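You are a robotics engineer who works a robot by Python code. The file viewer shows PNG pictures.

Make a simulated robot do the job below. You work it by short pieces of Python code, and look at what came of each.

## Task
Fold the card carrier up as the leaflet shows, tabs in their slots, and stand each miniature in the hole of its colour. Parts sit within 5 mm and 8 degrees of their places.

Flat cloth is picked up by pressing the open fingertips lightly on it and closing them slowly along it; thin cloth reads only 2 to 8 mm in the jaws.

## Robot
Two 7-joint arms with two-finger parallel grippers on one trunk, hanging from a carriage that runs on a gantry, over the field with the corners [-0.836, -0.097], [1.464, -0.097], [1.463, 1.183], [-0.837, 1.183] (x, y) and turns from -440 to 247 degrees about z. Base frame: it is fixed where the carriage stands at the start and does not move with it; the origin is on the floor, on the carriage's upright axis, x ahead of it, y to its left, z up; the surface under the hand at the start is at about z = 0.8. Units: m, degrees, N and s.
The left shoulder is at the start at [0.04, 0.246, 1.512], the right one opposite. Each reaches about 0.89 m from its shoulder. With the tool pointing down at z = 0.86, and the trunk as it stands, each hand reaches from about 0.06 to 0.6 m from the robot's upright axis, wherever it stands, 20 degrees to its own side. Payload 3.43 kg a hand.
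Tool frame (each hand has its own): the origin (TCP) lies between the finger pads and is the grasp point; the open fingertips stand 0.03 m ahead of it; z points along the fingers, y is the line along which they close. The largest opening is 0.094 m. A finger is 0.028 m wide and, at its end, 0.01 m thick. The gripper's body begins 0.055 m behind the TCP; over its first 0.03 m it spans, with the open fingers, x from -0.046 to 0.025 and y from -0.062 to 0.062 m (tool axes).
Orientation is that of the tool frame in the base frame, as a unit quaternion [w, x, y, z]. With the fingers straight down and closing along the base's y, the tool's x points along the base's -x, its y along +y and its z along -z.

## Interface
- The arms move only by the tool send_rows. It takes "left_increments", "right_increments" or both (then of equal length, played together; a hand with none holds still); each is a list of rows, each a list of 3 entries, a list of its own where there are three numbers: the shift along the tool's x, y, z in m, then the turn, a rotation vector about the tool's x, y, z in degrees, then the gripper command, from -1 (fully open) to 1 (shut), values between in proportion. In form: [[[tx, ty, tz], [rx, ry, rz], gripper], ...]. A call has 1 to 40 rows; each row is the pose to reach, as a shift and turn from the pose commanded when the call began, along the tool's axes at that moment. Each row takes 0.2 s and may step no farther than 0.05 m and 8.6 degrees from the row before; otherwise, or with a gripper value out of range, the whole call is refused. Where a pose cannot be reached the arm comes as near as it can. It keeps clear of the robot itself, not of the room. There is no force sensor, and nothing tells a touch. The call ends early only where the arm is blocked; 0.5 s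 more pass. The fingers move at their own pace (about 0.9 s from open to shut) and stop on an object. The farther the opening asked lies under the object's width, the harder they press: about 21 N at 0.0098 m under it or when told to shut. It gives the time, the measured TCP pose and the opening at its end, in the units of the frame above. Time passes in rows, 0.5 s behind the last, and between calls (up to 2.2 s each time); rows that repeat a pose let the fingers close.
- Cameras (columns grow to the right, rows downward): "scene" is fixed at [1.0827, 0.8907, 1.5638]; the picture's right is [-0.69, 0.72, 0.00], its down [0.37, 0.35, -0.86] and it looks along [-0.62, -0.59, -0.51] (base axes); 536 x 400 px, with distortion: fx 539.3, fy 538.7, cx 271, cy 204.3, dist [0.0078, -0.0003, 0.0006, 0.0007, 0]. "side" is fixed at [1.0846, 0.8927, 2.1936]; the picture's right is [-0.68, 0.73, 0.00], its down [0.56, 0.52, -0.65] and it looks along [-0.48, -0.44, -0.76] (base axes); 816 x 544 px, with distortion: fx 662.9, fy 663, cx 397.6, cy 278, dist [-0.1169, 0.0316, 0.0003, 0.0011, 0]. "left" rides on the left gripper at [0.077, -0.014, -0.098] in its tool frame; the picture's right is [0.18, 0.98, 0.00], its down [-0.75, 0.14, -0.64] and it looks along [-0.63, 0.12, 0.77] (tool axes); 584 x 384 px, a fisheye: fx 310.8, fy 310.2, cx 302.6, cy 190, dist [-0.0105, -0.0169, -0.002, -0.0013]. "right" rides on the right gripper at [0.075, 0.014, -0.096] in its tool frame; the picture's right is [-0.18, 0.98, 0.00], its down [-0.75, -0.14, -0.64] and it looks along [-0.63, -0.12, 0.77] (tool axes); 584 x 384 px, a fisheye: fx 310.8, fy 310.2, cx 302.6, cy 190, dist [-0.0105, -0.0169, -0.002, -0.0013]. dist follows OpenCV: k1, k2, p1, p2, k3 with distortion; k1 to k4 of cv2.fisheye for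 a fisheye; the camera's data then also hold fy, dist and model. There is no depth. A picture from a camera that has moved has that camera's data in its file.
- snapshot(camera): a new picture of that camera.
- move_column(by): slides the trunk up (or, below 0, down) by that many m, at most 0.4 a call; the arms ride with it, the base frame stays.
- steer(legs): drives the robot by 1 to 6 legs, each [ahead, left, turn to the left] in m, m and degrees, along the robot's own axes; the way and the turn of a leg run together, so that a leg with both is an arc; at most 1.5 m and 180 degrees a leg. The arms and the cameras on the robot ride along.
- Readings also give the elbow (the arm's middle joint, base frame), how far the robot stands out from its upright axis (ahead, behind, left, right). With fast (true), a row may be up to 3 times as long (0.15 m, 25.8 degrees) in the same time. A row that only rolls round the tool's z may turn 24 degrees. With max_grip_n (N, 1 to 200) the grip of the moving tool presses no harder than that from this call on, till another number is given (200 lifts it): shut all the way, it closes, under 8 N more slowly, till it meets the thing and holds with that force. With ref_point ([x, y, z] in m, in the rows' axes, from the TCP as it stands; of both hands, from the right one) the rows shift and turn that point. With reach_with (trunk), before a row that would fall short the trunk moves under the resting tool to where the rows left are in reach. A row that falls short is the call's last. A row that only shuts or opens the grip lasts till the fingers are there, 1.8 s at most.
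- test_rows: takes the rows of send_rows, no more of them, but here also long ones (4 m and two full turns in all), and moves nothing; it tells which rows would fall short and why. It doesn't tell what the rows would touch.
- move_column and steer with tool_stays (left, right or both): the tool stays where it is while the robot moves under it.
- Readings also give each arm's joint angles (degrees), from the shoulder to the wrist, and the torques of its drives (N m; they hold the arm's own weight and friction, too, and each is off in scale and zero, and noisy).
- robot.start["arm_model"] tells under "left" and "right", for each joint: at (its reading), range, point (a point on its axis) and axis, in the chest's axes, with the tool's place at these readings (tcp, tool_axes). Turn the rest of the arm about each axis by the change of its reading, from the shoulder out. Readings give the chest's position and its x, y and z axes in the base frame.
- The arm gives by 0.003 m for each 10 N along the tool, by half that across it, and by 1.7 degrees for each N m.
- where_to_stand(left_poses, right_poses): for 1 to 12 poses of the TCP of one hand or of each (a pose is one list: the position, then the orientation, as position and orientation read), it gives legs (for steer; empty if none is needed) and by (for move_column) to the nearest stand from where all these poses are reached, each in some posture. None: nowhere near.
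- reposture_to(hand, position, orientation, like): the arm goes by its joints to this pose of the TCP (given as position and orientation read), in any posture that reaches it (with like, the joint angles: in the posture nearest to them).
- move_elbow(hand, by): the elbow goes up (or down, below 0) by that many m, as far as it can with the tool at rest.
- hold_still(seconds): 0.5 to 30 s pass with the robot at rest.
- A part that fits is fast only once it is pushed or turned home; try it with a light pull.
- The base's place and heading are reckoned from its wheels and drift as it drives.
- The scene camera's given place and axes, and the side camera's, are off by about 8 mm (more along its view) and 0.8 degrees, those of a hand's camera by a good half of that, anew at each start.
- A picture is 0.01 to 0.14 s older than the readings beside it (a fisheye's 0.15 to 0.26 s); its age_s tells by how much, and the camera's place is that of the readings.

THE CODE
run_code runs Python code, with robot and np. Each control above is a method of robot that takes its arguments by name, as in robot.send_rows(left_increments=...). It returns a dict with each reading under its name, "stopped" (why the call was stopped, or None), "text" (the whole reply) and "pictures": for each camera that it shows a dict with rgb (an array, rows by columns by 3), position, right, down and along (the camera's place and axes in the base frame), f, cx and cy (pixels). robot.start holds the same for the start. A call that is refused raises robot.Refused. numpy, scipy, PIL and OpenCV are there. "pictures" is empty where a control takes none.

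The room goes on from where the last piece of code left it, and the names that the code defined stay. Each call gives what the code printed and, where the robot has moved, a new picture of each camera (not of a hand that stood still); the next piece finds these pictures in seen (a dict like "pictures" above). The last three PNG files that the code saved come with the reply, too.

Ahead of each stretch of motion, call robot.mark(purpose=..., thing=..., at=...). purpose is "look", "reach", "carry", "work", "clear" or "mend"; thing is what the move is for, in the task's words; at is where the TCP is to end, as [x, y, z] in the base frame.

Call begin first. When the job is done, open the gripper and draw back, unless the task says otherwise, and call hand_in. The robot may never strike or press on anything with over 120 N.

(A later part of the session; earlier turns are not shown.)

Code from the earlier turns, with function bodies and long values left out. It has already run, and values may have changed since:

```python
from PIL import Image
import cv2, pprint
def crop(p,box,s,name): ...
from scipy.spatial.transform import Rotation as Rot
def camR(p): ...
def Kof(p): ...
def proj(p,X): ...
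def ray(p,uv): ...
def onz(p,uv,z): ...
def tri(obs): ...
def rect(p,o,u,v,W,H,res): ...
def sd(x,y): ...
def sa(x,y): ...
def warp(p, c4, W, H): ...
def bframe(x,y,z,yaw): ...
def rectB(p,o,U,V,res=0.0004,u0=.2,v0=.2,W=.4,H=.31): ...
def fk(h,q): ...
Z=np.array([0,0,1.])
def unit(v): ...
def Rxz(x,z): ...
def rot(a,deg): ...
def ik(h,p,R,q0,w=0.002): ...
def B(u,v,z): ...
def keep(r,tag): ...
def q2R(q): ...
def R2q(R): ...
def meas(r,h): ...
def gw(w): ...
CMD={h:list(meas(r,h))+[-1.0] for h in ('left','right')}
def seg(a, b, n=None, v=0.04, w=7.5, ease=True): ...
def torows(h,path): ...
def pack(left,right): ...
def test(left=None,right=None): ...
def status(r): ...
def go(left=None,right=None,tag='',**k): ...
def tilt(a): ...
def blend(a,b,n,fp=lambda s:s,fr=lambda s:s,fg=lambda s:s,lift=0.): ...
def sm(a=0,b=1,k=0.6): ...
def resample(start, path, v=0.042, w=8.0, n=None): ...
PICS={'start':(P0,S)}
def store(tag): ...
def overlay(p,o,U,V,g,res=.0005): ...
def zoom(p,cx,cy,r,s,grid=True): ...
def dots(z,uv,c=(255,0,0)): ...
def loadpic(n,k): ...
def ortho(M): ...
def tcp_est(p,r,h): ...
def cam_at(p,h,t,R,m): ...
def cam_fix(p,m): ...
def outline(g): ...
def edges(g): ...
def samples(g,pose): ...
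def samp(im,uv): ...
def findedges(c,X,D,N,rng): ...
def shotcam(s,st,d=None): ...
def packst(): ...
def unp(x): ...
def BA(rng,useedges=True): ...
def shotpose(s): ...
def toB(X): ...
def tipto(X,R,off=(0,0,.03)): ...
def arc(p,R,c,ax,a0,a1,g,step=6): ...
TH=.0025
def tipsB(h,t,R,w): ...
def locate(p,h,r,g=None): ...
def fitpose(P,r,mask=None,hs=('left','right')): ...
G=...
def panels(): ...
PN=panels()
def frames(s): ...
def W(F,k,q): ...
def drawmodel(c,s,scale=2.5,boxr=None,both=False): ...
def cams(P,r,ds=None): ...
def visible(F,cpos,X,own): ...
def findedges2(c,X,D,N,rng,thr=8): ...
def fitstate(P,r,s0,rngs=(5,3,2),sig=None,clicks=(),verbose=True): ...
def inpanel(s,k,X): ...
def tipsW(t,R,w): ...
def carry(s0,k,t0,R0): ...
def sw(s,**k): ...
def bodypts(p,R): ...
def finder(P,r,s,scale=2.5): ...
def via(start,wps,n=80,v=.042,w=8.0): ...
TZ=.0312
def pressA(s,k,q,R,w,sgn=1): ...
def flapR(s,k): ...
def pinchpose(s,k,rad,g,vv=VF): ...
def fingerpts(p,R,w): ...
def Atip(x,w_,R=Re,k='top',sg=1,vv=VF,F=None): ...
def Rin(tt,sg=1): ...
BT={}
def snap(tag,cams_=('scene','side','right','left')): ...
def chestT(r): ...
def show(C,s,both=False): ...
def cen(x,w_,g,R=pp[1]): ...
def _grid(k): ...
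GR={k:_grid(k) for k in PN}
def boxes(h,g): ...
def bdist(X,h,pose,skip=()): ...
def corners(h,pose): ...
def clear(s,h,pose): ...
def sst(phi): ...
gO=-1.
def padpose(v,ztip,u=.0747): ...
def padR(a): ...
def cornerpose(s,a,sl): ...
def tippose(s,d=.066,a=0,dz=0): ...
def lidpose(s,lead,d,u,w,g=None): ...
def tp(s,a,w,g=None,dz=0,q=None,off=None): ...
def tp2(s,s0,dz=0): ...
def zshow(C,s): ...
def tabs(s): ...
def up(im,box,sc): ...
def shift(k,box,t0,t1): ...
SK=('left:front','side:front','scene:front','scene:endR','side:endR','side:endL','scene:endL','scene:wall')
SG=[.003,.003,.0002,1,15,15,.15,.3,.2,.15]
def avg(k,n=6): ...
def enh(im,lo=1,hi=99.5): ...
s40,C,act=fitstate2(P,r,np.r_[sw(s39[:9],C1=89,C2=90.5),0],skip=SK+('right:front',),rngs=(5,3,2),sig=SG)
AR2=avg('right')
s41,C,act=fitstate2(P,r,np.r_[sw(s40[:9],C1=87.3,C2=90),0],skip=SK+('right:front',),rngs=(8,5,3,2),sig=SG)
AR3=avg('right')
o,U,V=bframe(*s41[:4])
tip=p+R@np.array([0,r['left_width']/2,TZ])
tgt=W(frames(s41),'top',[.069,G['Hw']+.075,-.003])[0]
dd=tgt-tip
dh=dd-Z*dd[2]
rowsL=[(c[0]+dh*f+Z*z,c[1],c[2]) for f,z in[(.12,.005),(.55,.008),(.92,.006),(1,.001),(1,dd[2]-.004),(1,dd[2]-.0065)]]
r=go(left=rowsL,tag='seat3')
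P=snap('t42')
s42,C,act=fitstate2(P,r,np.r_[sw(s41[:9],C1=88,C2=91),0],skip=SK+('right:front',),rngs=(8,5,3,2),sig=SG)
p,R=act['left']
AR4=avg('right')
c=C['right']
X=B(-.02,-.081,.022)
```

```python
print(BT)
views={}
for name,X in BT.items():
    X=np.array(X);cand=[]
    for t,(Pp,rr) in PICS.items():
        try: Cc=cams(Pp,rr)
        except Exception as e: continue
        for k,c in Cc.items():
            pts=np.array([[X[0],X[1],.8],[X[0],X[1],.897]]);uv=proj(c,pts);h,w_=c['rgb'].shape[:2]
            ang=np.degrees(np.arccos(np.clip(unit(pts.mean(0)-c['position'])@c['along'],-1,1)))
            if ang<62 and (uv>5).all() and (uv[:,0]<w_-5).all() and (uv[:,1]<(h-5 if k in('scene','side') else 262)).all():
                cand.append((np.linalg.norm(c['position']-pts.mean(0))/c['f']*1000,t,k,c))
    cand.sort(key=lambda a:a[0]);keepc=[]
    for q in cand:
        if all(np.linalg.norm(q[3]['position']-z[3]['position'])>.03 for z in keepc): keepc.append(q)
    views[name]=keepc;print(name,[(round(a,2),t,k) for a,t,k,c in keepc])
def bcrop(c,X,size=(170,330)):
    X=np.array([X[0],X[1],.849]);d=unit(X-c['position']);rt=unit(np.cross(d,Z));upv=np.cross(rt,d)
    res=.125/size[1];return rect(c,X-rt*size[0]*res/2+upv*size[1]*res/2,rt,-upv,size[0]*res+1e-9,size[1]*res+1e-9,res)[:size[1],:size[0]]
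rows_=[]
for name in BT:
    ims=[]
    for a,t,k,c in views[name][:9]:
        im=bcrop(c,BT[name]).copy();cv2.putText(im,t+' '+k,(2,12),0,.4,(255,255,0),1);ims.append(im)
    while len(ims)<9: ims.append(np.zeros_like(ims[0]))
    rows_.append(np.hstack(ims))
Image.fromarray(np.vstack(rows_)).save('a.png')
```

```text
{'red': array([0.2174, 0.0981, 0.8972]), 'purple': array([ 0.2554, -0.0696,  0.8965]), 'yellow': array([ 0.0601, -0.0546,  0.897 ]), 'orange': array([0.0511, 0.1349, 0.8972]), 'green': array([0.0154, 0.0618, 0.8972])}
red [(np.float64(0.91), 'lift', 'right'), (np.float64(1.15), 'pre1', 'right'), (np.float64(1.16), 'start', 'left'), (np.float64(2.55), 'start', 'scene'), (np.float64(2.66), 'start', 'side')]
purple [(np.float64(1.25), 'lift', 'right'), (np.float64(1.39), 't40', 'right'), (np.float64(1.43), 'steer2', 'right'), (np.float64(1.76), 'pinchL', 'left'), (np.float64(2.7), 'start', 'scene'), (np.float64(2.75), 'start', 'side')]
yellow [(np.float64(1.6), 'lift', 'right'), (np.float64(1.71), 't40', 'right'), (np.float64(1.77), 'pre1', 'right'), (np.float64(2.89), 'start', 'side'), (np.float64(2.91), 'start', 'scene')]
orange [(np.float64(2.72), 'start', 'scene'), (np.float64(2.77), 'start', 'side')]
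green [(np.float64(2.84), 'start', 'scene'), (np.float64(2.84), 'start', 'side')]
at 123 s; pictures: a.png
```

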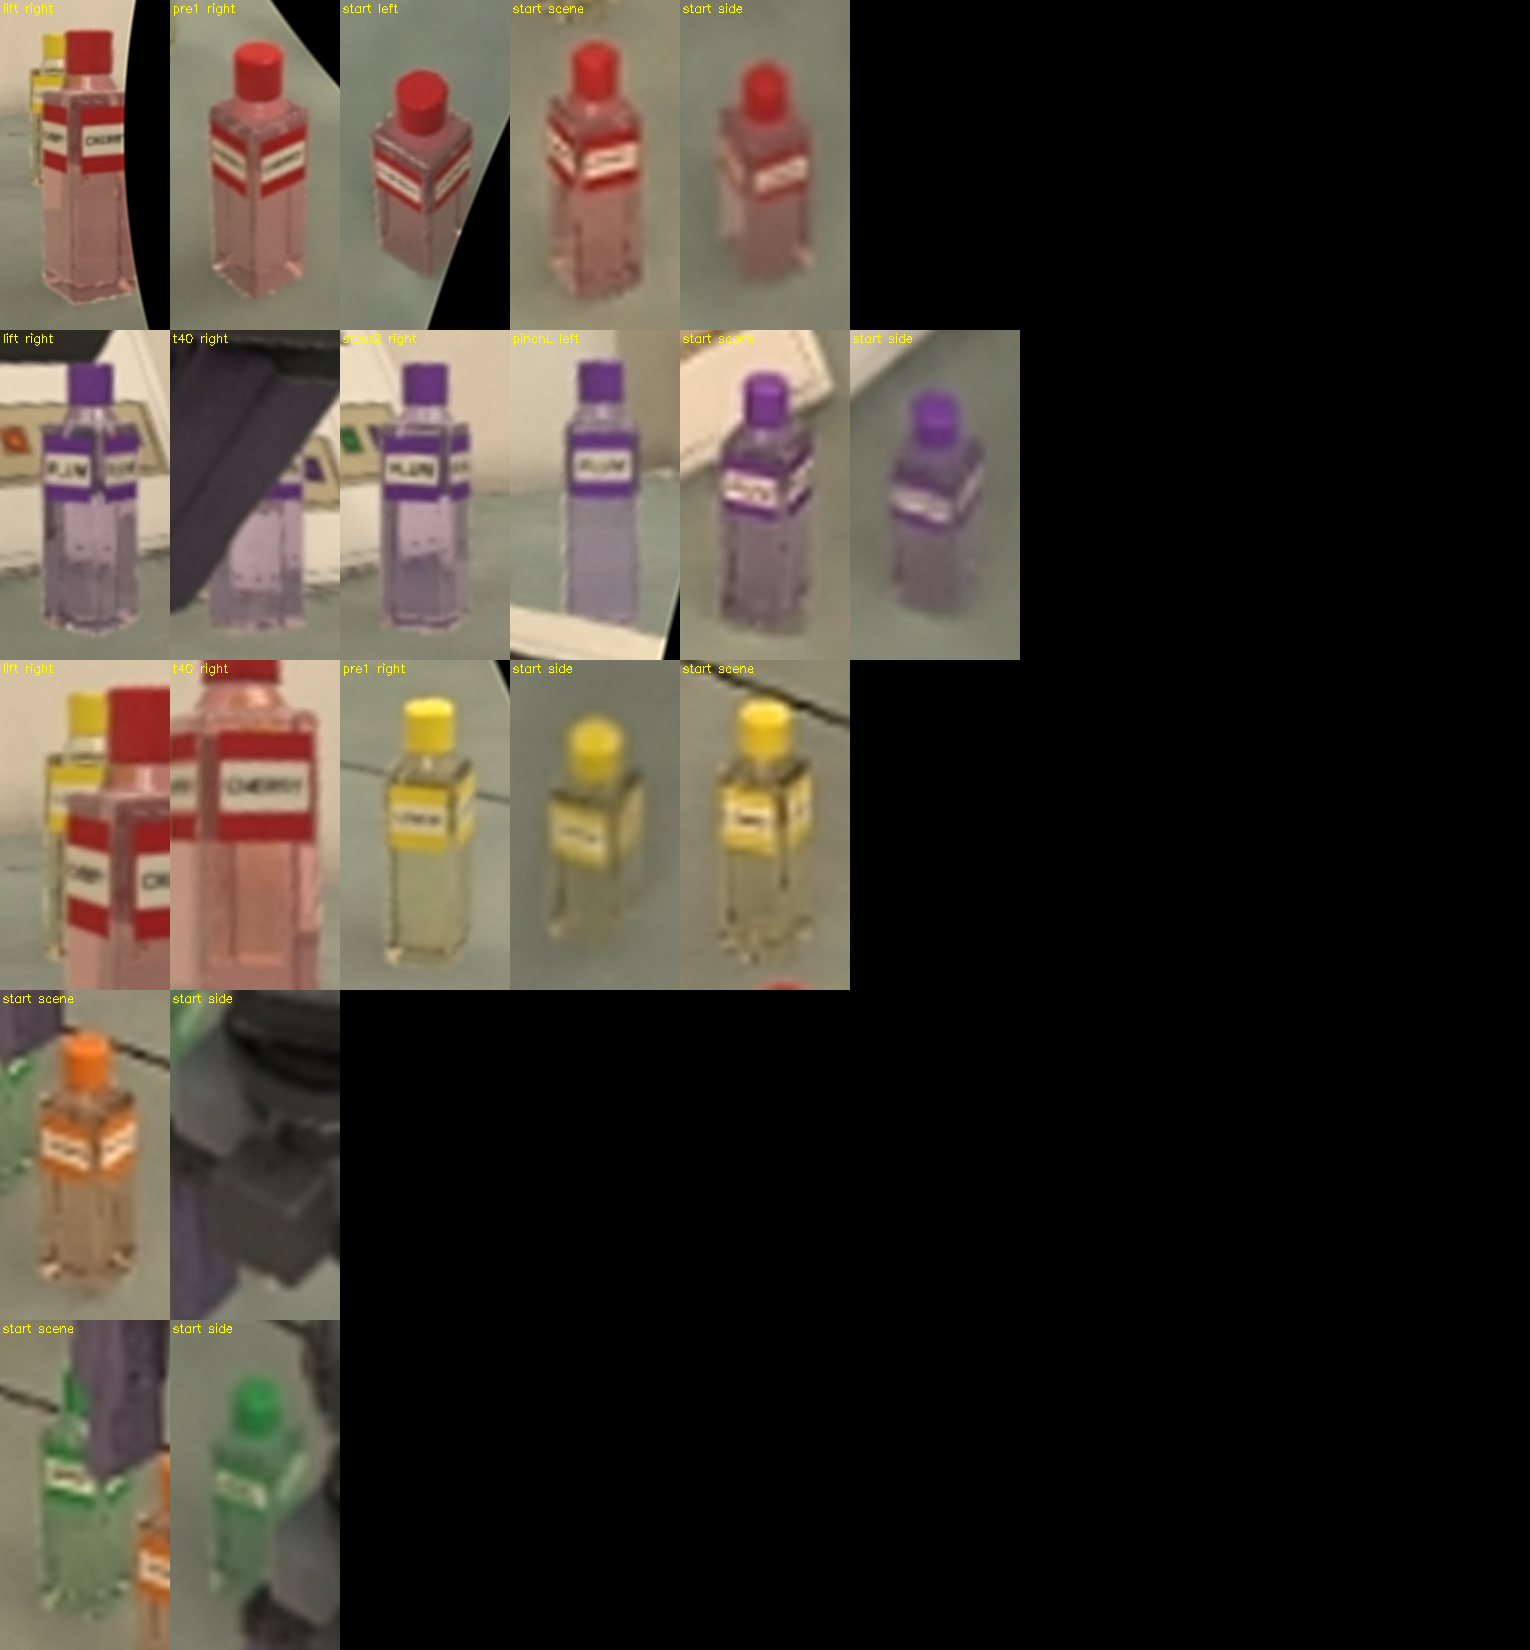

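```python
rd={'red':[('pre1','right',-4.8),('start','left',7.3),('start','scene',-18.4),('lift','right',-15.9)],
'purple':[('lift','right',11.5),('steer2','right',24),('start','scene',19.7)],
'yellow':[('pre1','right',27.6),('start','scene',19.7),('start','side',21.6)],
'orange':[('start','scene',10.3)],'green':[('start','side',17),('start','scene',17.8)]}
BY={}
for n,l in rd.items():
    ys=[]
    for t,k,dl in l:
        c=cams(*PICS[t])[k];d=c['position']-BT[n];ys.append((np.degrees(np.arctan2(d[1],d[0]))+dl-45+45)%90-45)
    BY[n]=float(np.mean(ys));print(n,np.round(ys,1))
BW=.027
def bbox(X,yaw,zs=(0,.075),w=None,Rb=None):
    w=w or BW;Rb=rot(Z,yaw) if Rb is None else Rb
    return [np.array([X+Rb@np.array([a*w/2,b*w/2,z]) for a,b in[(1,1),(-1,1),(-1,-1),(1,-1)]]) for z in zs]
def bover(c,X,yaw,size=(230,440),Rb=None):
    Xc=X+(Z if Rb is None else Rb[:,2])*.049;d=unit(Xc-c['position']);rt=unit(np.cross(d,Z));upv=np.cross(rt,d);res=.125/size[1];O=Xc-rt*size[0]*res/2+upv*size[1]*res/2
    im=rect(c,O,rt,-upv,size[0]*res+1e-9,size[1]*res+1e-9,res)[:size[1],:size[0]].copy()
    def pj(Q):
        v=Q-c['position'];t=((Xc-c['position'])@d)/(v@d);q=c['position']+v*t[:,None]-O;return np.int32(np.c_[q@rt,-q@upv]/res*16)
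    lo,hi=bbox(X,yaw,Rb=Rb)
    for q in(lo,hi): cv2.polylines(im,[pj(q)],True,(0,255,255),1,cv2.LINE_AA,4)
    for a,b in zip(lo,hi): cv2.polylines(im,[pj(np.array([a,b]))],False,(0,255,255),1,cv2.LINE_AA,4)
    return im
BP={n:np.array([BT[n][0],BT[n][1],.7997]) for n in BT}
sel=[('red','t42','right'),('red','pre1','right'),('red','t25','scene'),('purple','t29','right'),('purple','t27','scene'),('purple','lift','right'),('yellow','pre1','right'),('yellow','t25','scene'),('orange','t25','scene'),('orange','pre1','scene'),('green','t25','scene'),('green','pre1','scene'),('green','pre1','side'),('orange','pre1','side')]
ims=[bover(cams(*PICS[t])[k],BP[n],BY[n]) for n,t,k in sel]
Image.fromarray(np.vstack([np.hstack(ims[:7]),np.hstack(ims[7:])])).save('a.png')
```

```text
red [-22.6 -23.  -21.1 -22.4]
purple [28.8 26.4 23.8]
yellow [17.  17.3 19.1]
orange [1.4]
green [ 9.5 10.5]
at 123 s; pictures: a.png
```

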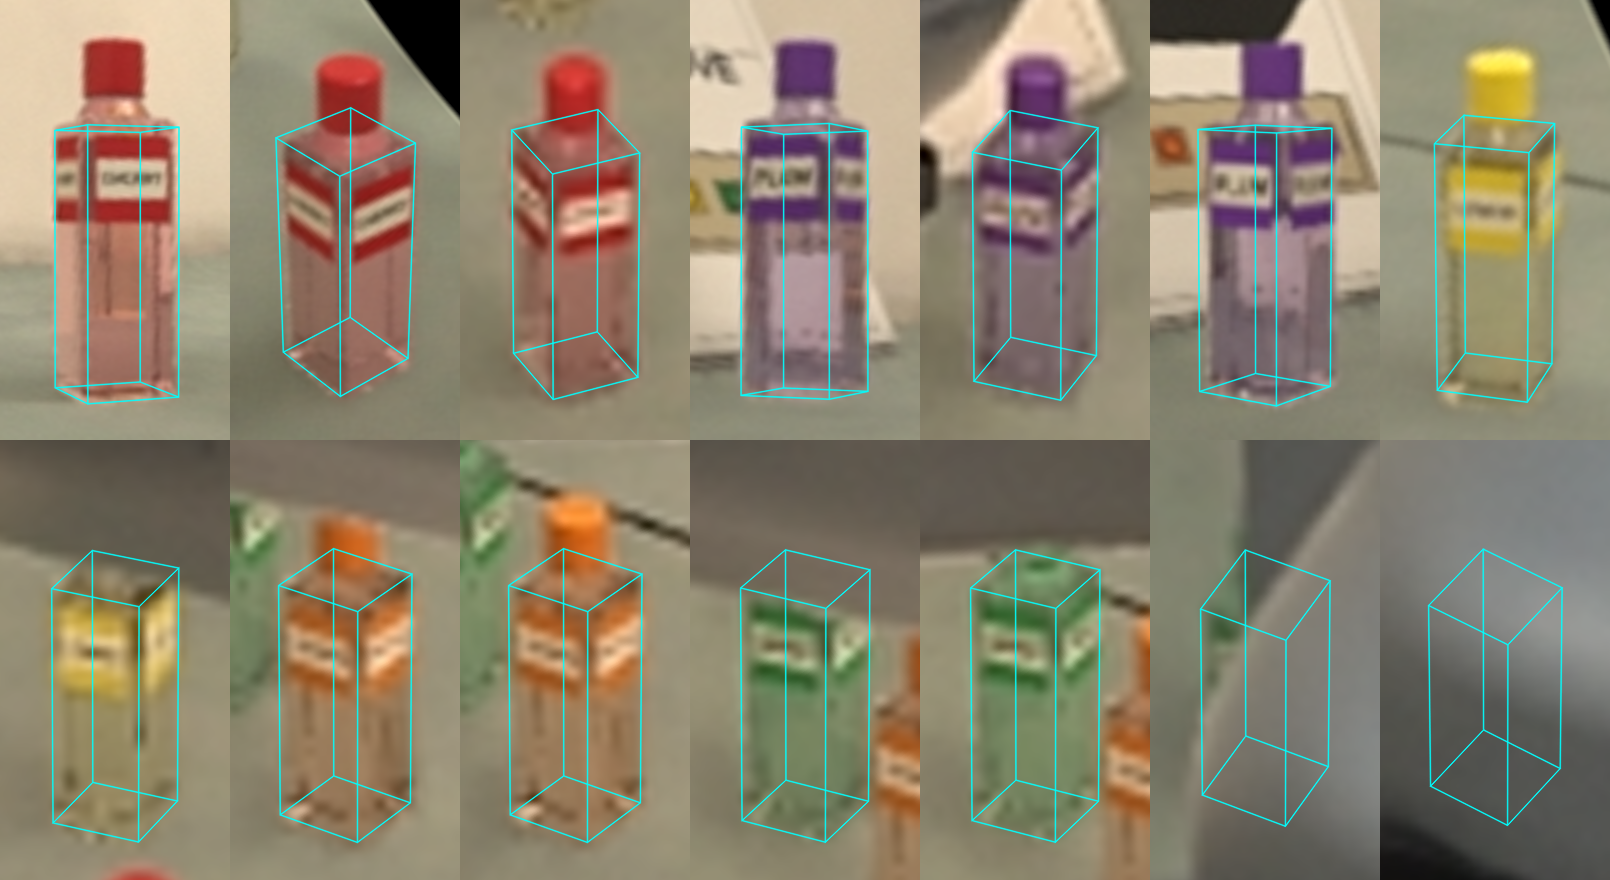

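```python
c=CMD['left']
rowsL=[(c[0]+Z*z,c[1],c[2]) for z in(.005,.014)]
robot.mark(purpose='clear',thing='card carrier',at=rowsL[-1][0].tolist())
r=go(left=rowsL,tag='off')
P=snap('t43')
s43,C,act=fitstate2(P,r,np.r_[s42[:9],0],skip=SK+('right:front','left:wall'),rngs=(8,5,3,2),sig=SG)
tabs(s43);show(C,s43)
p,R=act['left'];print('A tip in top frame',np.round(inpanel(s43,'top',p+R@np.array([0,r['left_width']/2,TZ]))*1000,1))
print('text',shift('right',(455,112,540,146),'t42','t43'),'base edge',shift('right',(440,80,560,90),'t42','t43'))
cs=cams(*PICS['start'])['scene'];print('cups',onz(cs,[[400,163],[385,173],[418,140]],.8))
```

```text
left p [0.6719 0.1951 0.8798] err mm [ 0.9 -1.4 -0.3] rot [-0.4  0.  -0.1] w 0.0683 q [1.0, 21.6, -48.7, 104.4, -15.9, -78.0, -23.8] tq [6.37, -1.11, 3.12, 8.4, 0.22, 0.01, -0.04]
right p [0.4439 0.1889 0.8495] err mm [ 1.4 -0.3  1.1] rot [-0.2  0.1  0.1] w 0.094 q [-21.5, 26.6, -52.5, 100.8, 48.2, -24.4, 20.1] tq [-0.14, 2.25, 0.09, 7.05, 0.42, 0.84, -0.03]
t 124.0 stopped None chest [0.5398, 0.5101, 1.4317]
["left joints allow a turn about the tool's z of: [270.0, -190.0]"]
state [ 0.6257  0.0698  0.802  11.3938 87.6955 90.2892 89.4822 89.4104 89.0907 -0.041 ]
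sd    [0.0002 0.0003 0.0002 0.1033 0.4344 0.8756 0.15   0.2207 0.2    0.1333]
{'left:base': (84, 0.13), 'left:top': (43, 0.33), 'left:endL': (26, 0.35), 'right:base': (98, 0.13), 'scene:base': (45, 0.14), 'scene:top': (17, 0.17), 'side:base': (46, 0.06), 'side:wall': (12, 0.35), 'side:top': (43, 0.19)}
front tab [ 69.  -80.2  -0.1] (slot v -80.5)  endL tab [129.9 -26.8  -2. ] [129.9 -52.8  -1.1] (slot 129.7, -25..-55)  endR [-130.2  -26.8   -2. ]
A tip in top frame [ 69.6 121.2 -10.4]
text [ 0.11 -0.01] base edge [0.49 0.19]
cups [[-0.2975  0.1542  0.8   ]
 [-0.2076  0.1572  0.8   ]
 [-0.4916  0.1057  0.8   ]]
at 124 s; pictures: scene, left, side, a.png, b.png
```

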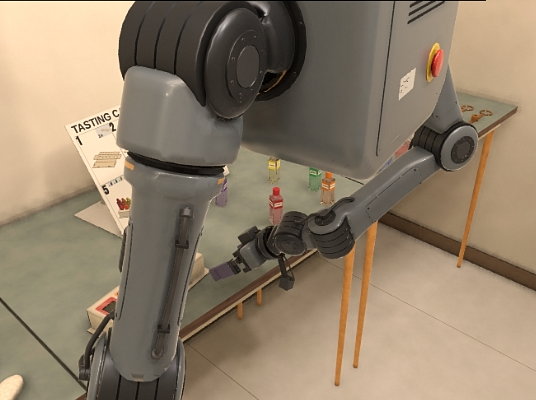

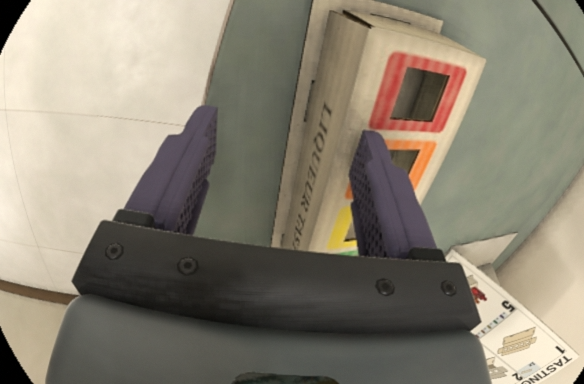

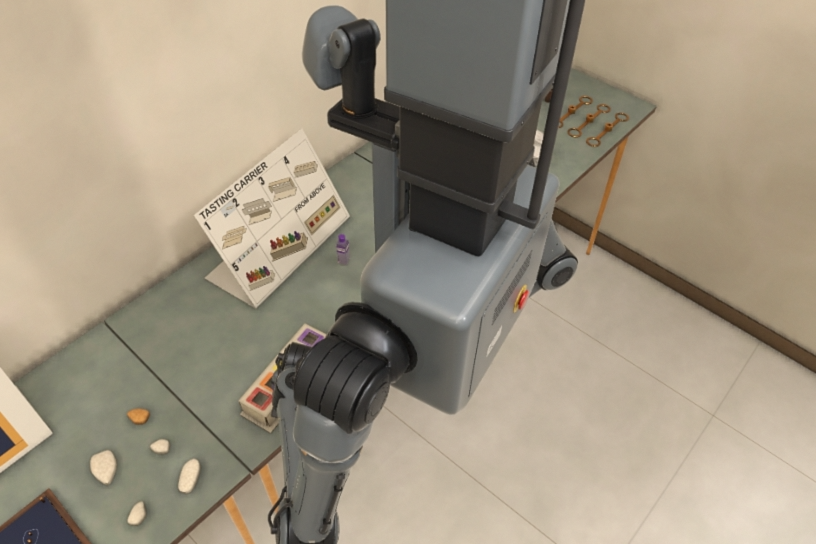

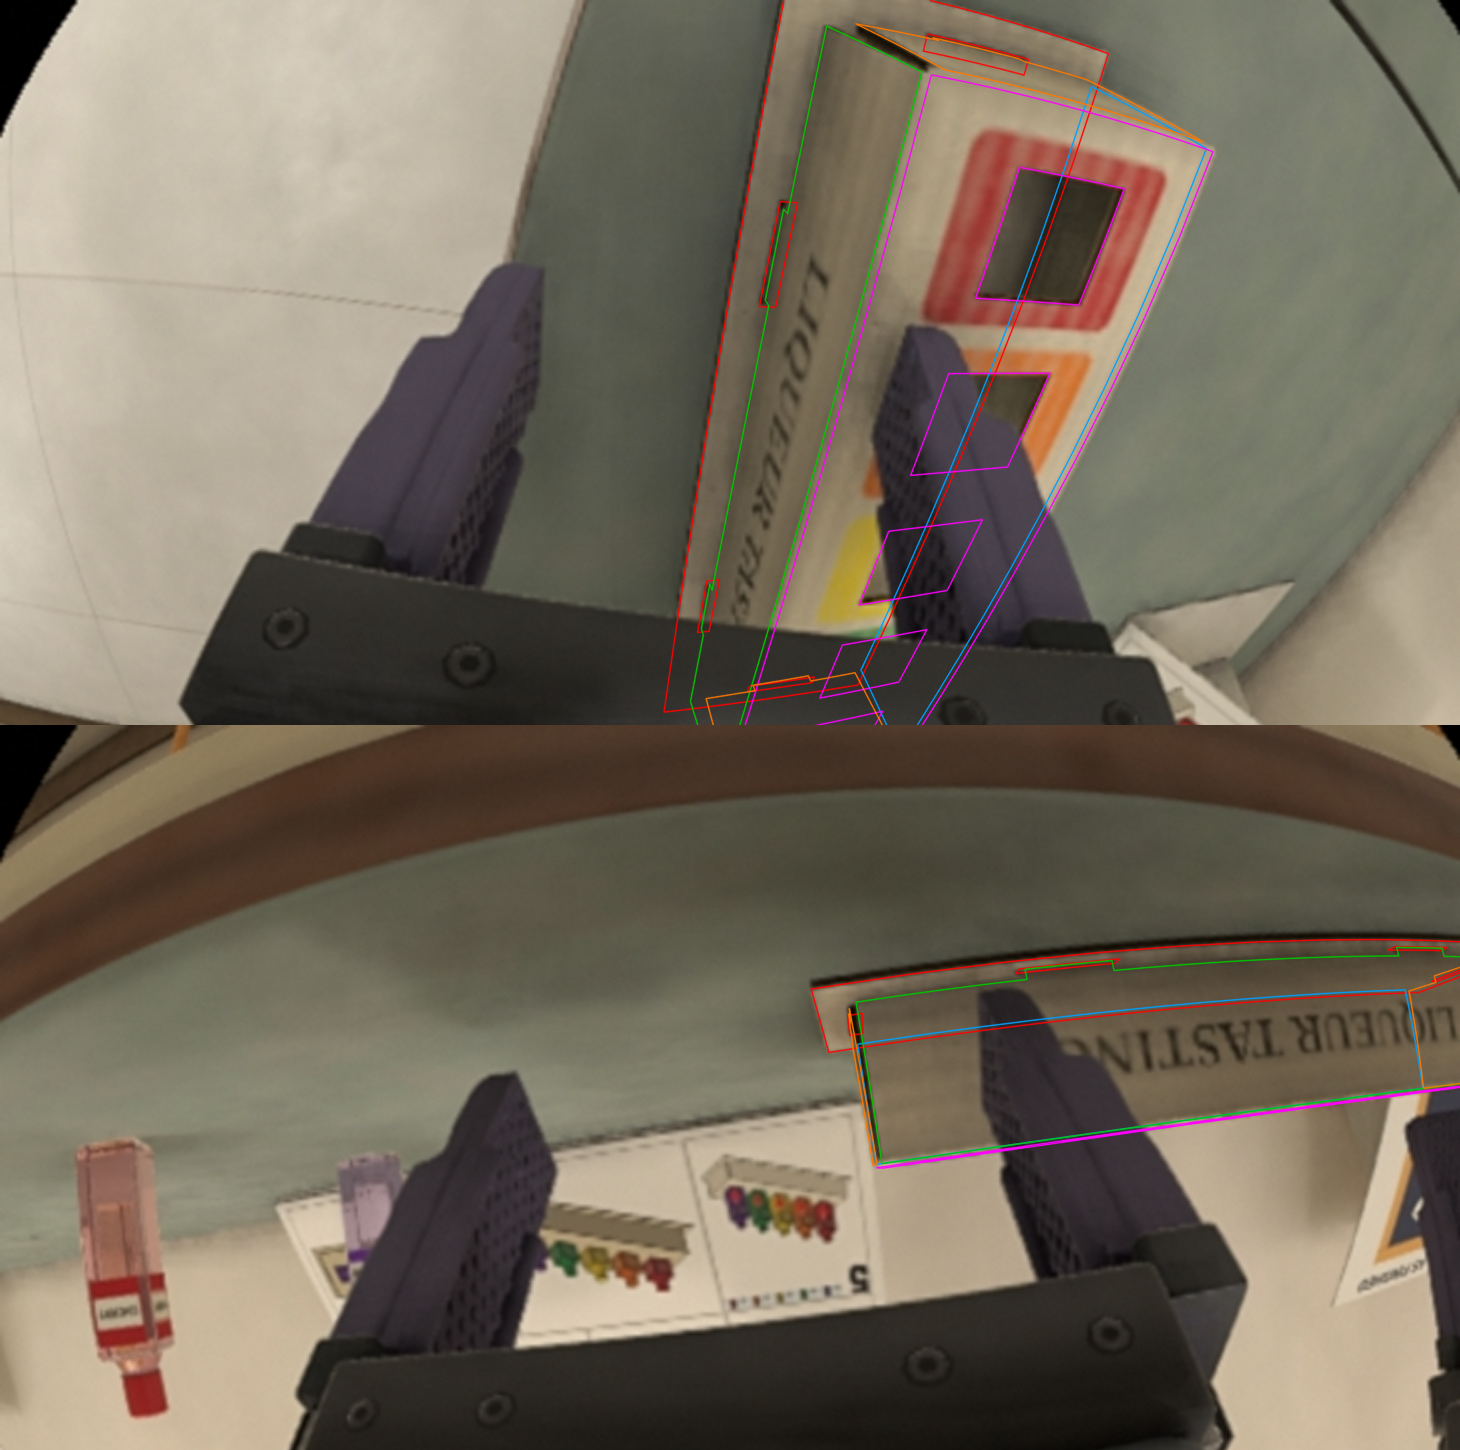

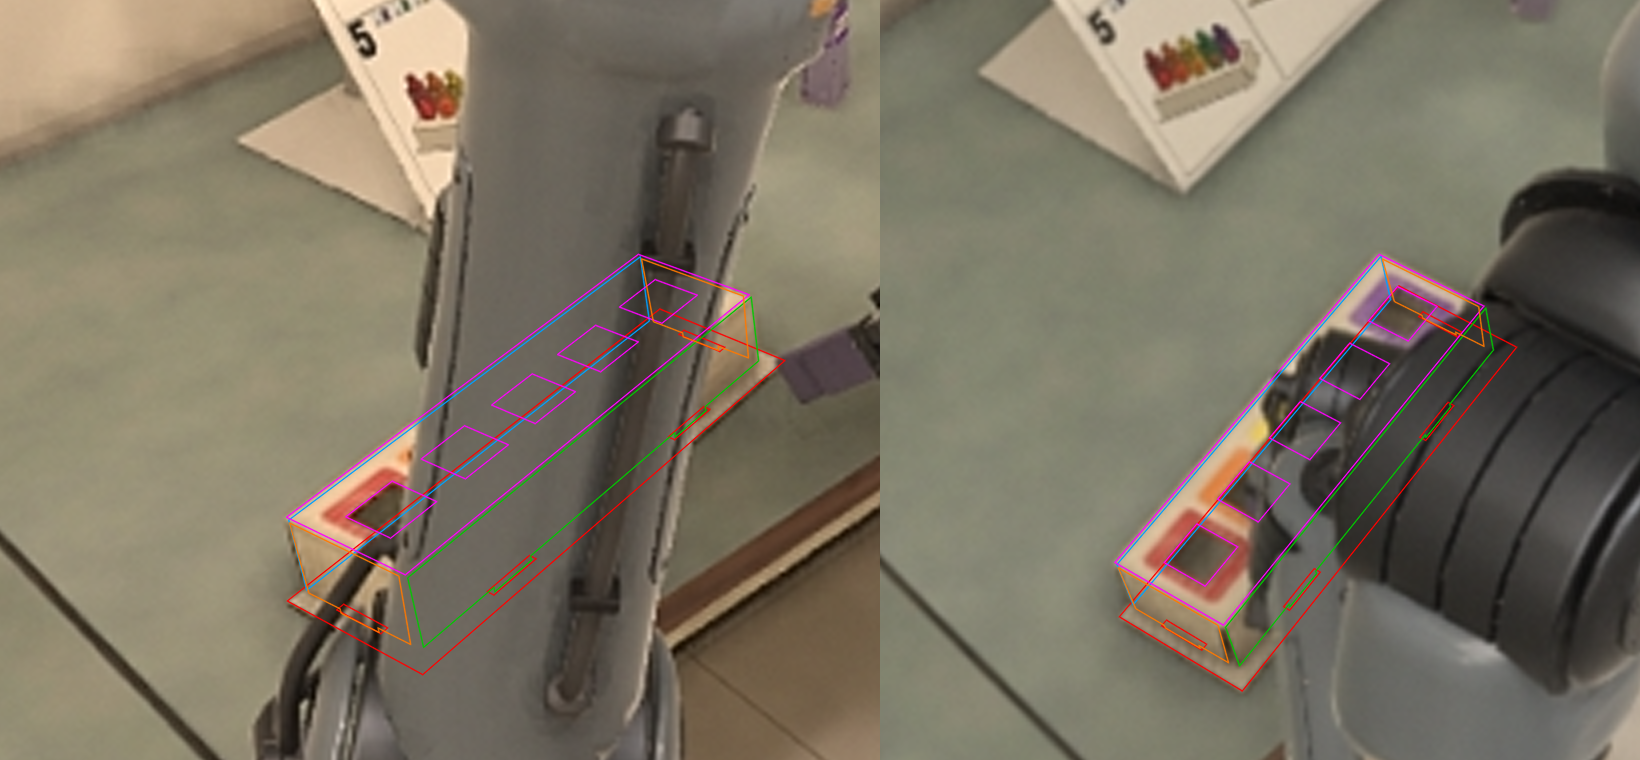

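```python
sC=sw(s43[:9],C1=87.4,C2=91.6);sC[1]=.0703;sC[2]=.8020
o,U,V=bframe(*sC[:4])
HU=dict(red=2,orange=1,yellow=0,green=-1,purple=-2)
ZT=.7997;HG=.055
def hole(n,s=None): return W(frames(sC if s is None else s),'top',[HU[n]*G['hp'],G['Hw']+G['Wt']/2,-TH])[0]
def Ryaw(a): return Rxz(np.array([np.cos(np.radians(a)),np.sin(np.radians(a)),0]),-Z)
gOpen=gw(.052);gGrip=gw(.0205);gRel=gw(.044)
def grasp(n,dz=0,g=gOpen): return (np.array([BP[n][0],BP[n][1],ZT+HG+TZ+dz]),Ryaw(180+BY[n]),g)
def place(n,dz=0,g=gGrip):
    h=hole(n);return (np.array([h[0],h[1],ZT+.0023+HG+TZ+dz]),Ryaw(180+sC[3]),g)
seq=[]
for n in('red','orange','yellow','green','purple'):
    print(n,np.round(hole(n),4));seq.append([grasp(n,.06),grasp(n),grasp(n,.07),place(n,.06),place(n),place(n,.05)])
t=test(right=seq[0]+seq[1]+seq[2]);t=test(right=seq[3]+seq[4])
c=CMD['left'];parkL=(B(.27,-.10,.16),c[1],gO)
t=test(left=[parkL])
```

```text
red [0.7158 0.1272 0.8477]
orange [0.667  0.1173 0.8477]
yellow [0.6182 0.1075 0.8477]
green [0.5694 0.0976 0.8477]
purple [0.5205 0.0878 0.8477]
every row is in reach
every row is in reach
every row is in reach
at 124 s; pictures: scene, side
```

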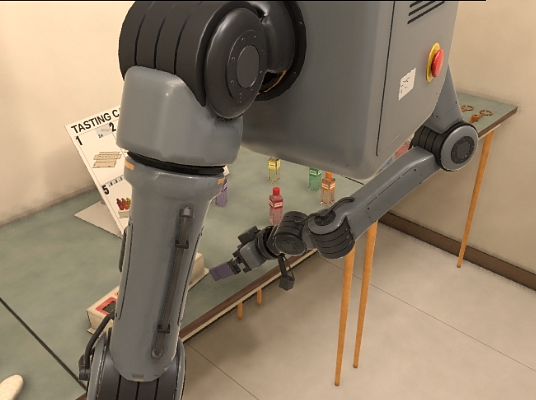

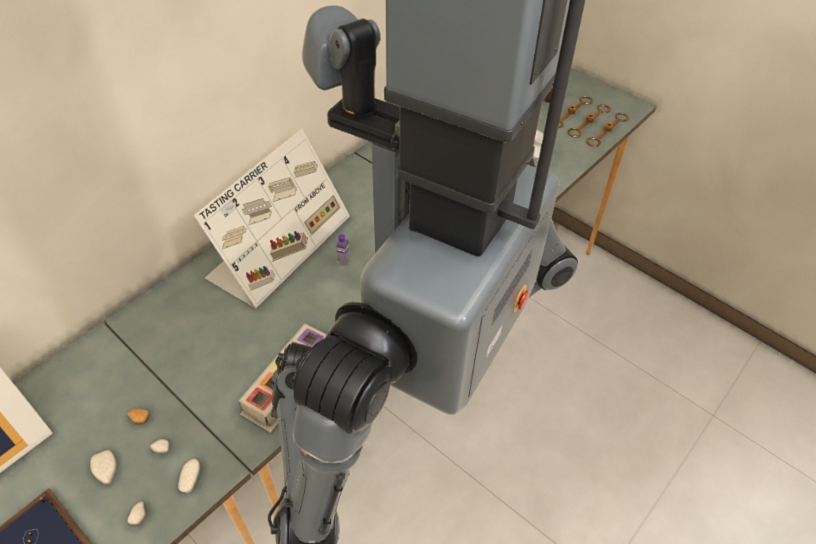

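```python
def bcloud(X,yaw):
    q=[[a*BW/2,b*BW/2,z] for a in(-1,0,1) for b in(-1,0,1) for z in np.linspace(0,.075,9)]+[[.009*np.cos(t),.009*np.sin(t),z] for t in np.arange(8)*np.pi/4 for z in(.082,.09,.0975)]
    return np.array(q)@rot(Z,yaw).T+X
STAND={n:(BP[n].copy(),BY[n]) for n in BP}
def pathclear(rows,h='right',held=None,start=None,skip=()):
    F=frames(sC);obs={n:bcloud(*v) for n,v in STAND.items() if n!=held and n not in skip};obs['carrier']=np.vstack([W(F,k,GR[k]) for k in PN])
    pr=tuple(start or CMD[h]);res={}
    for i,a in enumerate(rows):
        for q in seg(pr,a,n=3,ease=False):
            for n,X in obs.items():
                d=min(bdist(X,h,q).values())
                if held:
                    qq=(X-q[0])@q[1];lo=np.array([-BW/2,-BW/2,-.01]);hi=np.array([BW/2,BW/2,TZ+HG]);d=min(d,np.linalg.norm(np.maximum(np.maximum(lo-qq,qq-hi),0),axis=1).min())
                if d<res.get(n,(9,))[0]: res[n]=(d,i)
            d=corners(h,q)[:,2].min()-ZT
            if d<res.get('table',(9,))[0]: res['table']=(d,i)
        pr=a
    print(len(rows),'rows; clearances mm',{n:(round(d*1000),i) for n,(d,i) in res.items() if d<.08})
g0=grasp('red');c=CMD['right']
def mixR(Ra,Rb,t): return Ra@Rot.from_rotvec(Rot.from_matrix(Ra.T@Rb).as_rotvec()*t).as_matrix()
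wps=[(np.array([.385,.158,.905]),mixR(c[1],g0[1],.33),gOpen),(g0[0]-g0[1][:,0]*.055+Z*.052,mixR(c[1],g0[1],.85),gOpen),(g0[0]-g0[1][:,0]*.008+Z*.030,g0[1],gOpen),g0]
rowsR=via(c,wps);pathclear(rowsR)
rowsR+=[(g0[0],g0[1],gGrip)]
cl_=CMD['left'];rowsL=via(cl_,[(cl_[0]+Z*.04+U*.03,cl_[1],gO),parkL]);pathclear(rowsL,'left')
t=test(left=rowsL,right=rowsR)
```

```text
12 rows; clearances mm {'red': (12, 11), 'carrier': (41, 0), 'table': (21, 0)}
7 rows; clearances mm {'carrier': (18, 0), 'table': (43, 0)}
every row is in reach
at 124 s; pictures: scene, side
```

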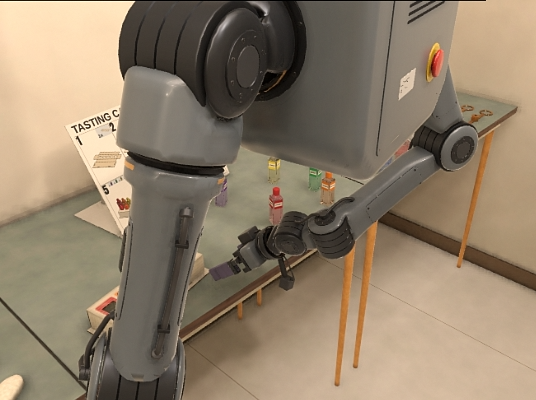

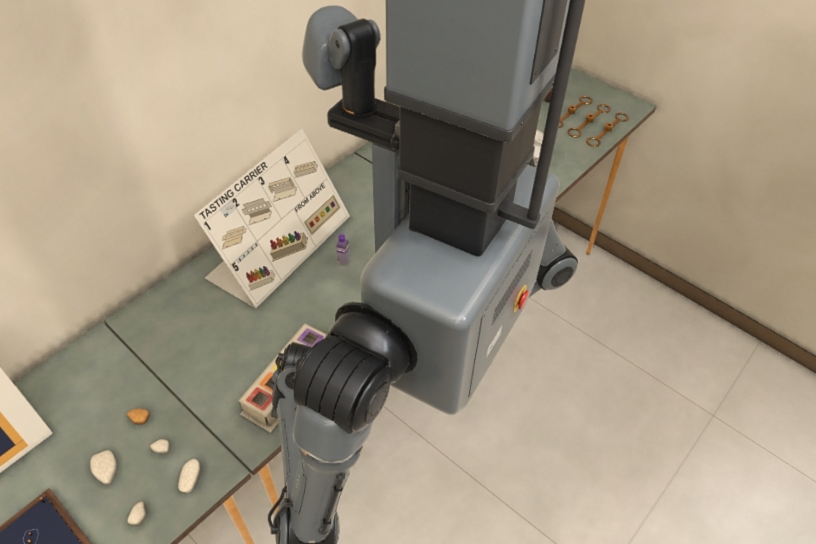

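```python
robot.mark(purpose='reach',thing='red miniature',at=g0[0].tolist())
r=go(left=rowsL,right=rowsR,tag='grasp_red')
P=snap('g_red');C=cams(P,r)
def drawb(c,X,Rb,sc=4,box=(200,20,400,260),img=None):
    im=cv2.resize(c['rgb'],None,fx=sc,fy=sc,interpolation=cv2.INTER_CUBIC) if img is None else img
    lo,hi=bbox(X,0,Rb=Rb)
    def ln(a,b): cv2.polylines(im,[np.int32(((proj(c,np.linspace(a,b,10))+.5)*sc-.5)*16)],False,(0,255,255),1,cv2.LINE_AA,4)
    for i in range(4): ln(lo[i],lo[i-1]);ln(hi[i],hi[i-1]);ln(lo[i],hi[i])
    t=np.linspace(0,2*np.pi,25);q=np.c_[.0085*np.cos(t),.0085*np.sin(t),np.full(25,.0975)]@Rb.T+X
    cv2.polylines(im,[np.int32(((proj(c,q)+.5)*sc-.5)*16)],False,(0,255,255),1,cv2.LINE_AA,4)
    return im[box[1]*sc:box[3]*sc,box[0]*sc:box[2]*sc]
p,R=tcp_est(P['right'],r,'right');print(p,np.round((p-g0[0])*1000,1))
Rb=R@np.diag([1,-1,-1.]);X=np.array([p[0],p[1],ZT])
Image.fromarray(np.hstack([drawb(C['right'],X,Rb),up(C['right']['rgb'],(200,20,400,260),4)])).save('a.png')
```

```text
left p [0.8714 0.223  0.9603] err mm [ 0.8  1.3 -1.7] rot [-0.2  0.1 -0.1] w 0.0937 q [-18.4, -9.7, 17.6, 121.7, -41.0, -86.3, -70.5] tq [4.01, -0.19, -0.95, 8.96, 0.06, 0.24, -0.04]
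right p [0.2169 0.0998 0.8893] err mm [-0.5  1.7  3.4] rot [-0.4  0.2 -0.1] w 0.0275 q [6.9, 58.0, -32.5, 96.4, -69.2, -34.6, 45.4] tq [9.77, 12.93, 6.65, 4.44, -0.16, -0.07, 0.01]
t 128.7 stopped None chest [0.5399, 0.5104, 1.4326]
["left joints allow a turn about the tool's z of: [50.0, -330.0]", "right joints allow a turn about the tool's z of: [130.0, -230.0]"]
[0.2178 0.0998 0.8891] [0.4 1.6 3.2]
at 129 s; pictures: scene, right, left, side, a.png
```

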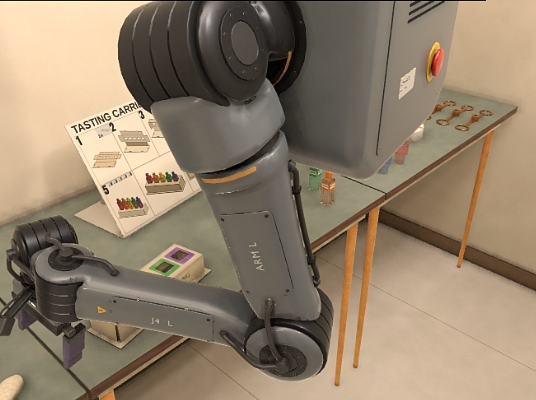

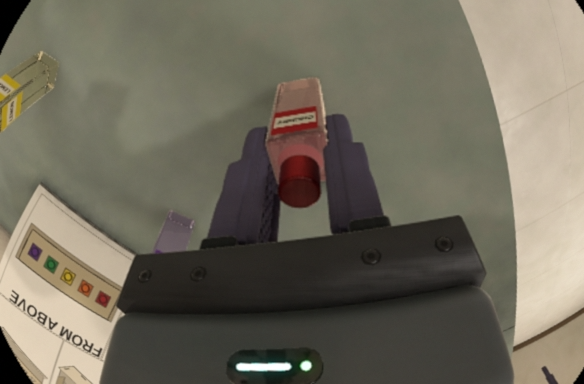

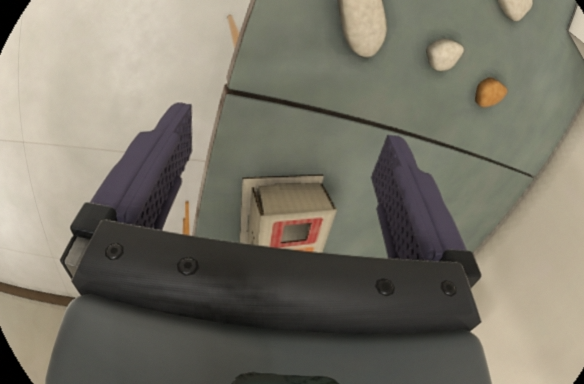

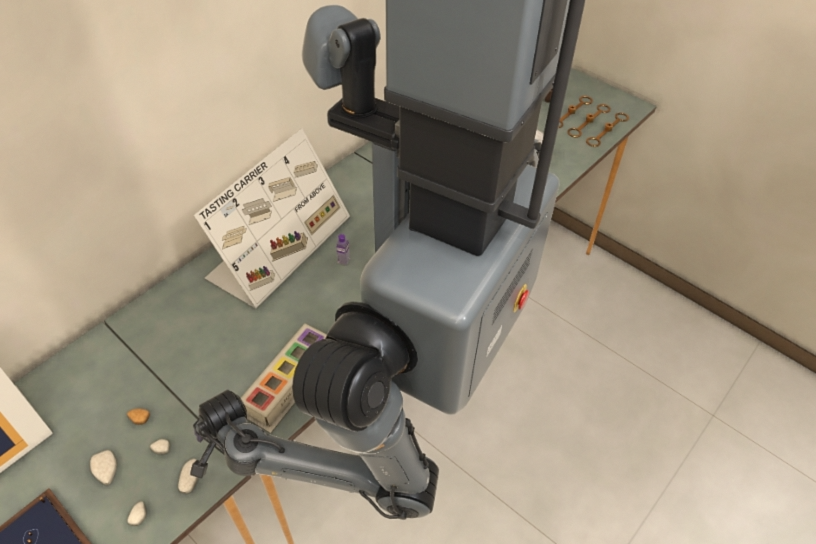

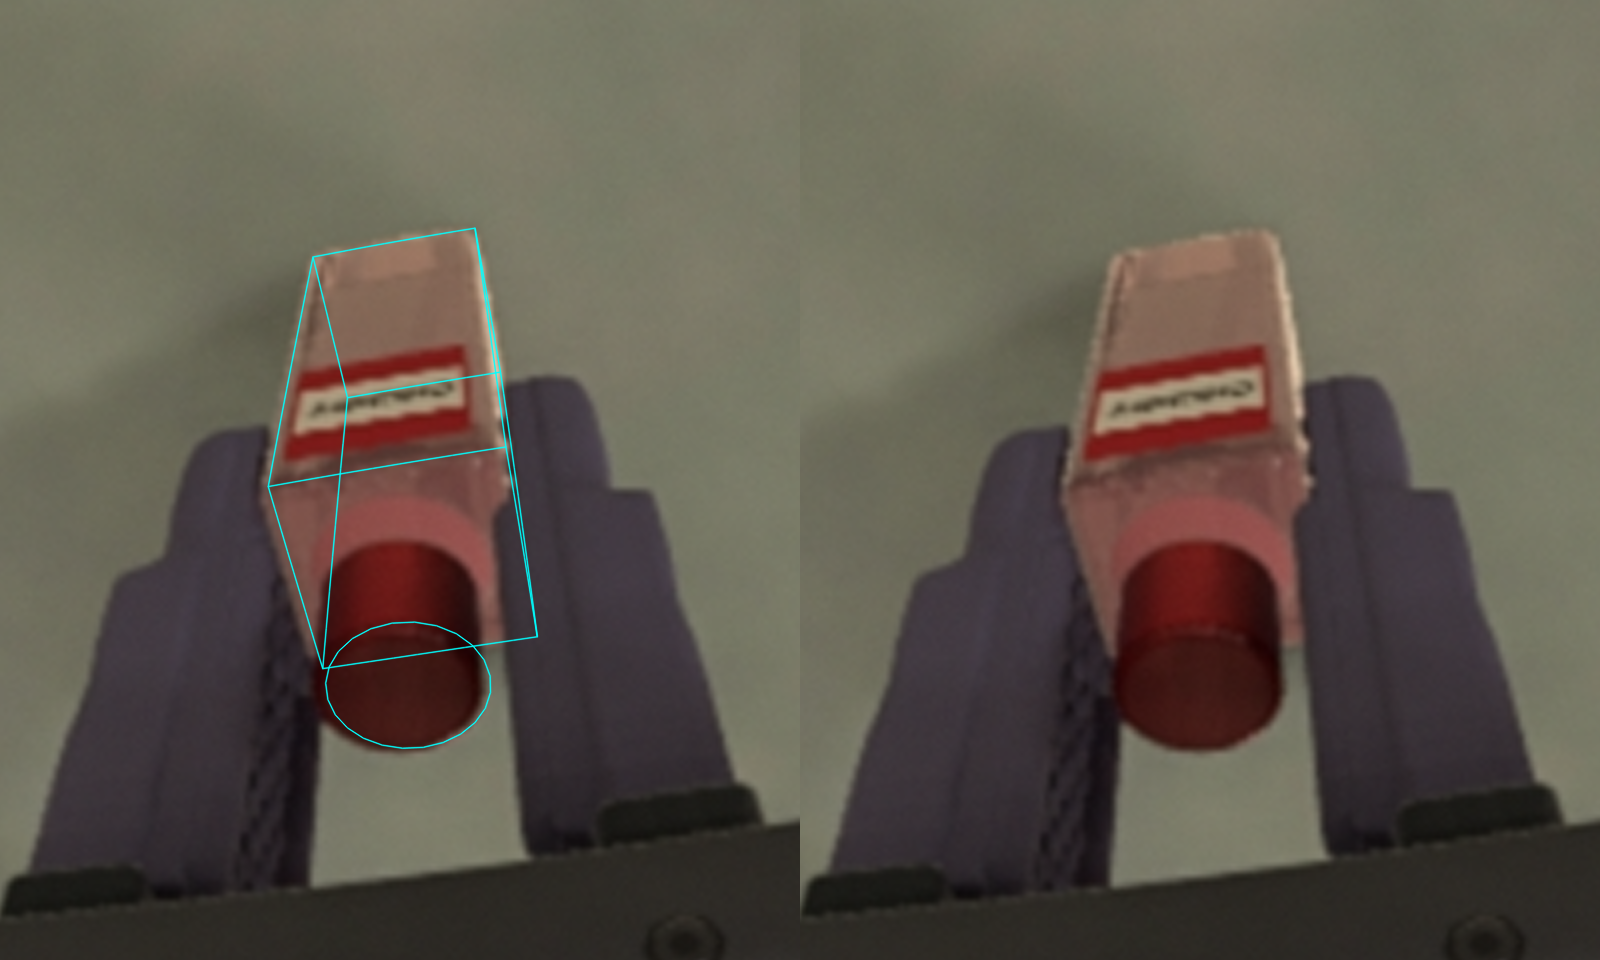

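```python
def toolplane(c,p,R,zb,res=.0002,half=.03):
    # rectified view on the plane z=zb of the tool frame; rows: +x at top, columns: +y to the right
    return rect(c,p+R@np.array([half,-half,zb]),R[:,1],-R[:,0],2*half+1e-9,2*half+1e-9,res)
def inhand(P,r,zb=None):
    c=cams({'right':P['right']},r)['right'];p,R=tcp_est(P['right'],r,'right')
    if zb is None: zb=(p[2]-ZT)/-R[2,2]
    im=c['rgb'].astype(np.float32)
    def samp(q):
        uv=proj(c,p+np.asarray(q)@R.T).astype(np.float32);return cv2.remap(im,uv[:,:1],uv[:,1:],cv2.INTER_CUBIC)[:,0]
    def edge(ts,f):
        pr=np.array([samp(f(t)).mean(0) for t in ts]);bg=pr[:8].mean(0);d=np.linalg.norm(pr-bg,axis=1);pk=d.max();i=np.argmax(d>max(10,.4*np.percentile(d[8:],80)))
        j=i+np.argmax(d[i:i+10]);h=d[j]/2;i=np.argmax(d>h);return ts[i-1]+(ts[i]-ts[i-1])*(h-d[i-1])/(d[i]-d[i-1])
    xs=[edge(np.arange(.022,.006,-.0002),lambda t:[[t,y,zb] for y in np.linspace(y0,y0+.007,8)]) for y0 in(-.009,.002)]
    x=np.mean(xs)
    yl=edge(np.arange(-.021,-.008,.0002),lambda t:[[x-.0015,t,z] for z in np.linspace(zb-.016,zb-.006,8)])
    yr=edge(np.arange(.021,.008,-.0002),lambda t:[[x-.0015,t,z] for z in np.linspace(zb-.016,zb-.006,8)])
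    print('near edge x',np.round(np.array(xs)*1000,2),'y',round(yl*1000,2),round(yr*1000,2),'width',round((yr-yl)*1000,2),'zb',round(zb*1000,1))
    return dict(xn=x,y=(yl+yr)/2,w=yr-yl,zb=zb,R=R)
IH=inhand(P,r)
BW=.028
def carryrows(n,zb,hov=.007,extra=()):
    c=CMD['right'];h=hole(n);Rn=Ryaw(180+sC[3]);ph=np.array([h[0],h[1],h[2]+hov+zb]);d=unit((ph-c[0])*[1,1,0])
    wps=[(c[0]+Z*.03+d*.004,c[1],gGrip)]+list(extra)+[(np.r_[(c[0]+d*.11)[:2],ph[2]+.022],mixR(c[1],Rn,.3),gGrip),(ph-d*.05+Z*.02,Rn,gGrip),(ph,Rn,gGrip)]
    return via(c,wps)
del STAND['red']
rowsR=carryrows('red',IH['zb']);pathclear(rowsR,held='red')
t=test(right=rowsR)
robot.mark(purpose='carry',thing='red miniature',at=(rowsR[-1][0]-Z*.052).tolist())
r=go(right=rowsR,tag='hover_red')
P=snap('h_red');C=cams(P,r)
Image.fromarray(np.hstack([drawmodel(C['right'],sC,4,(190,0,410,240)),up(C['right']['rgb'],(190,0,410,240),4)])).save('a.png')
Image.fromarray(np.hstack([drawmodel(C['left'],sC,6,(230,150,350,270)),up(C['left']['rgb'],(230,150,350,270),6)])).save('b.png')
```

```text
near edge x [14.03 14.24] y -13.47 14.57 width 28.04 zb 89.4
14 rows; clearances mm {'carrier': (11, 13), 'table': (62, 0)}
every row is in reach
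left p [0.8714 0.2227 0.9606] err mm [ 0.8  1.  -1.4] rot [-0.2  0.1 -0.1] w 0.0937 q [-18.3, -9.7, 17.6, 121.7, -41.1, -86.4, -70.4] tq [4.57, -0.42, -0.65, 8.74, 0.01, 0.31, -0.04]
right p [0.715  0.1301 0.945 ] err mm [-0.8  2.9  0.9] rot [-0.3 -0.  -0. ] w 0.0277 q [70.1, -8.6, -106.1, 66.2, -70.2, -13.3, 76.0] tq [19.38, -3.52, 8.04, 1.18, -0.07, -0.04, -0.12]
t 132.0 stopped None chest [0.5397, 0.5104, 1.4326]
["right joints allow a turn about the tool's z of: [110.0, -270.0]"]
at 132 s; pictures: scene, right, side, a.png, b.png
```

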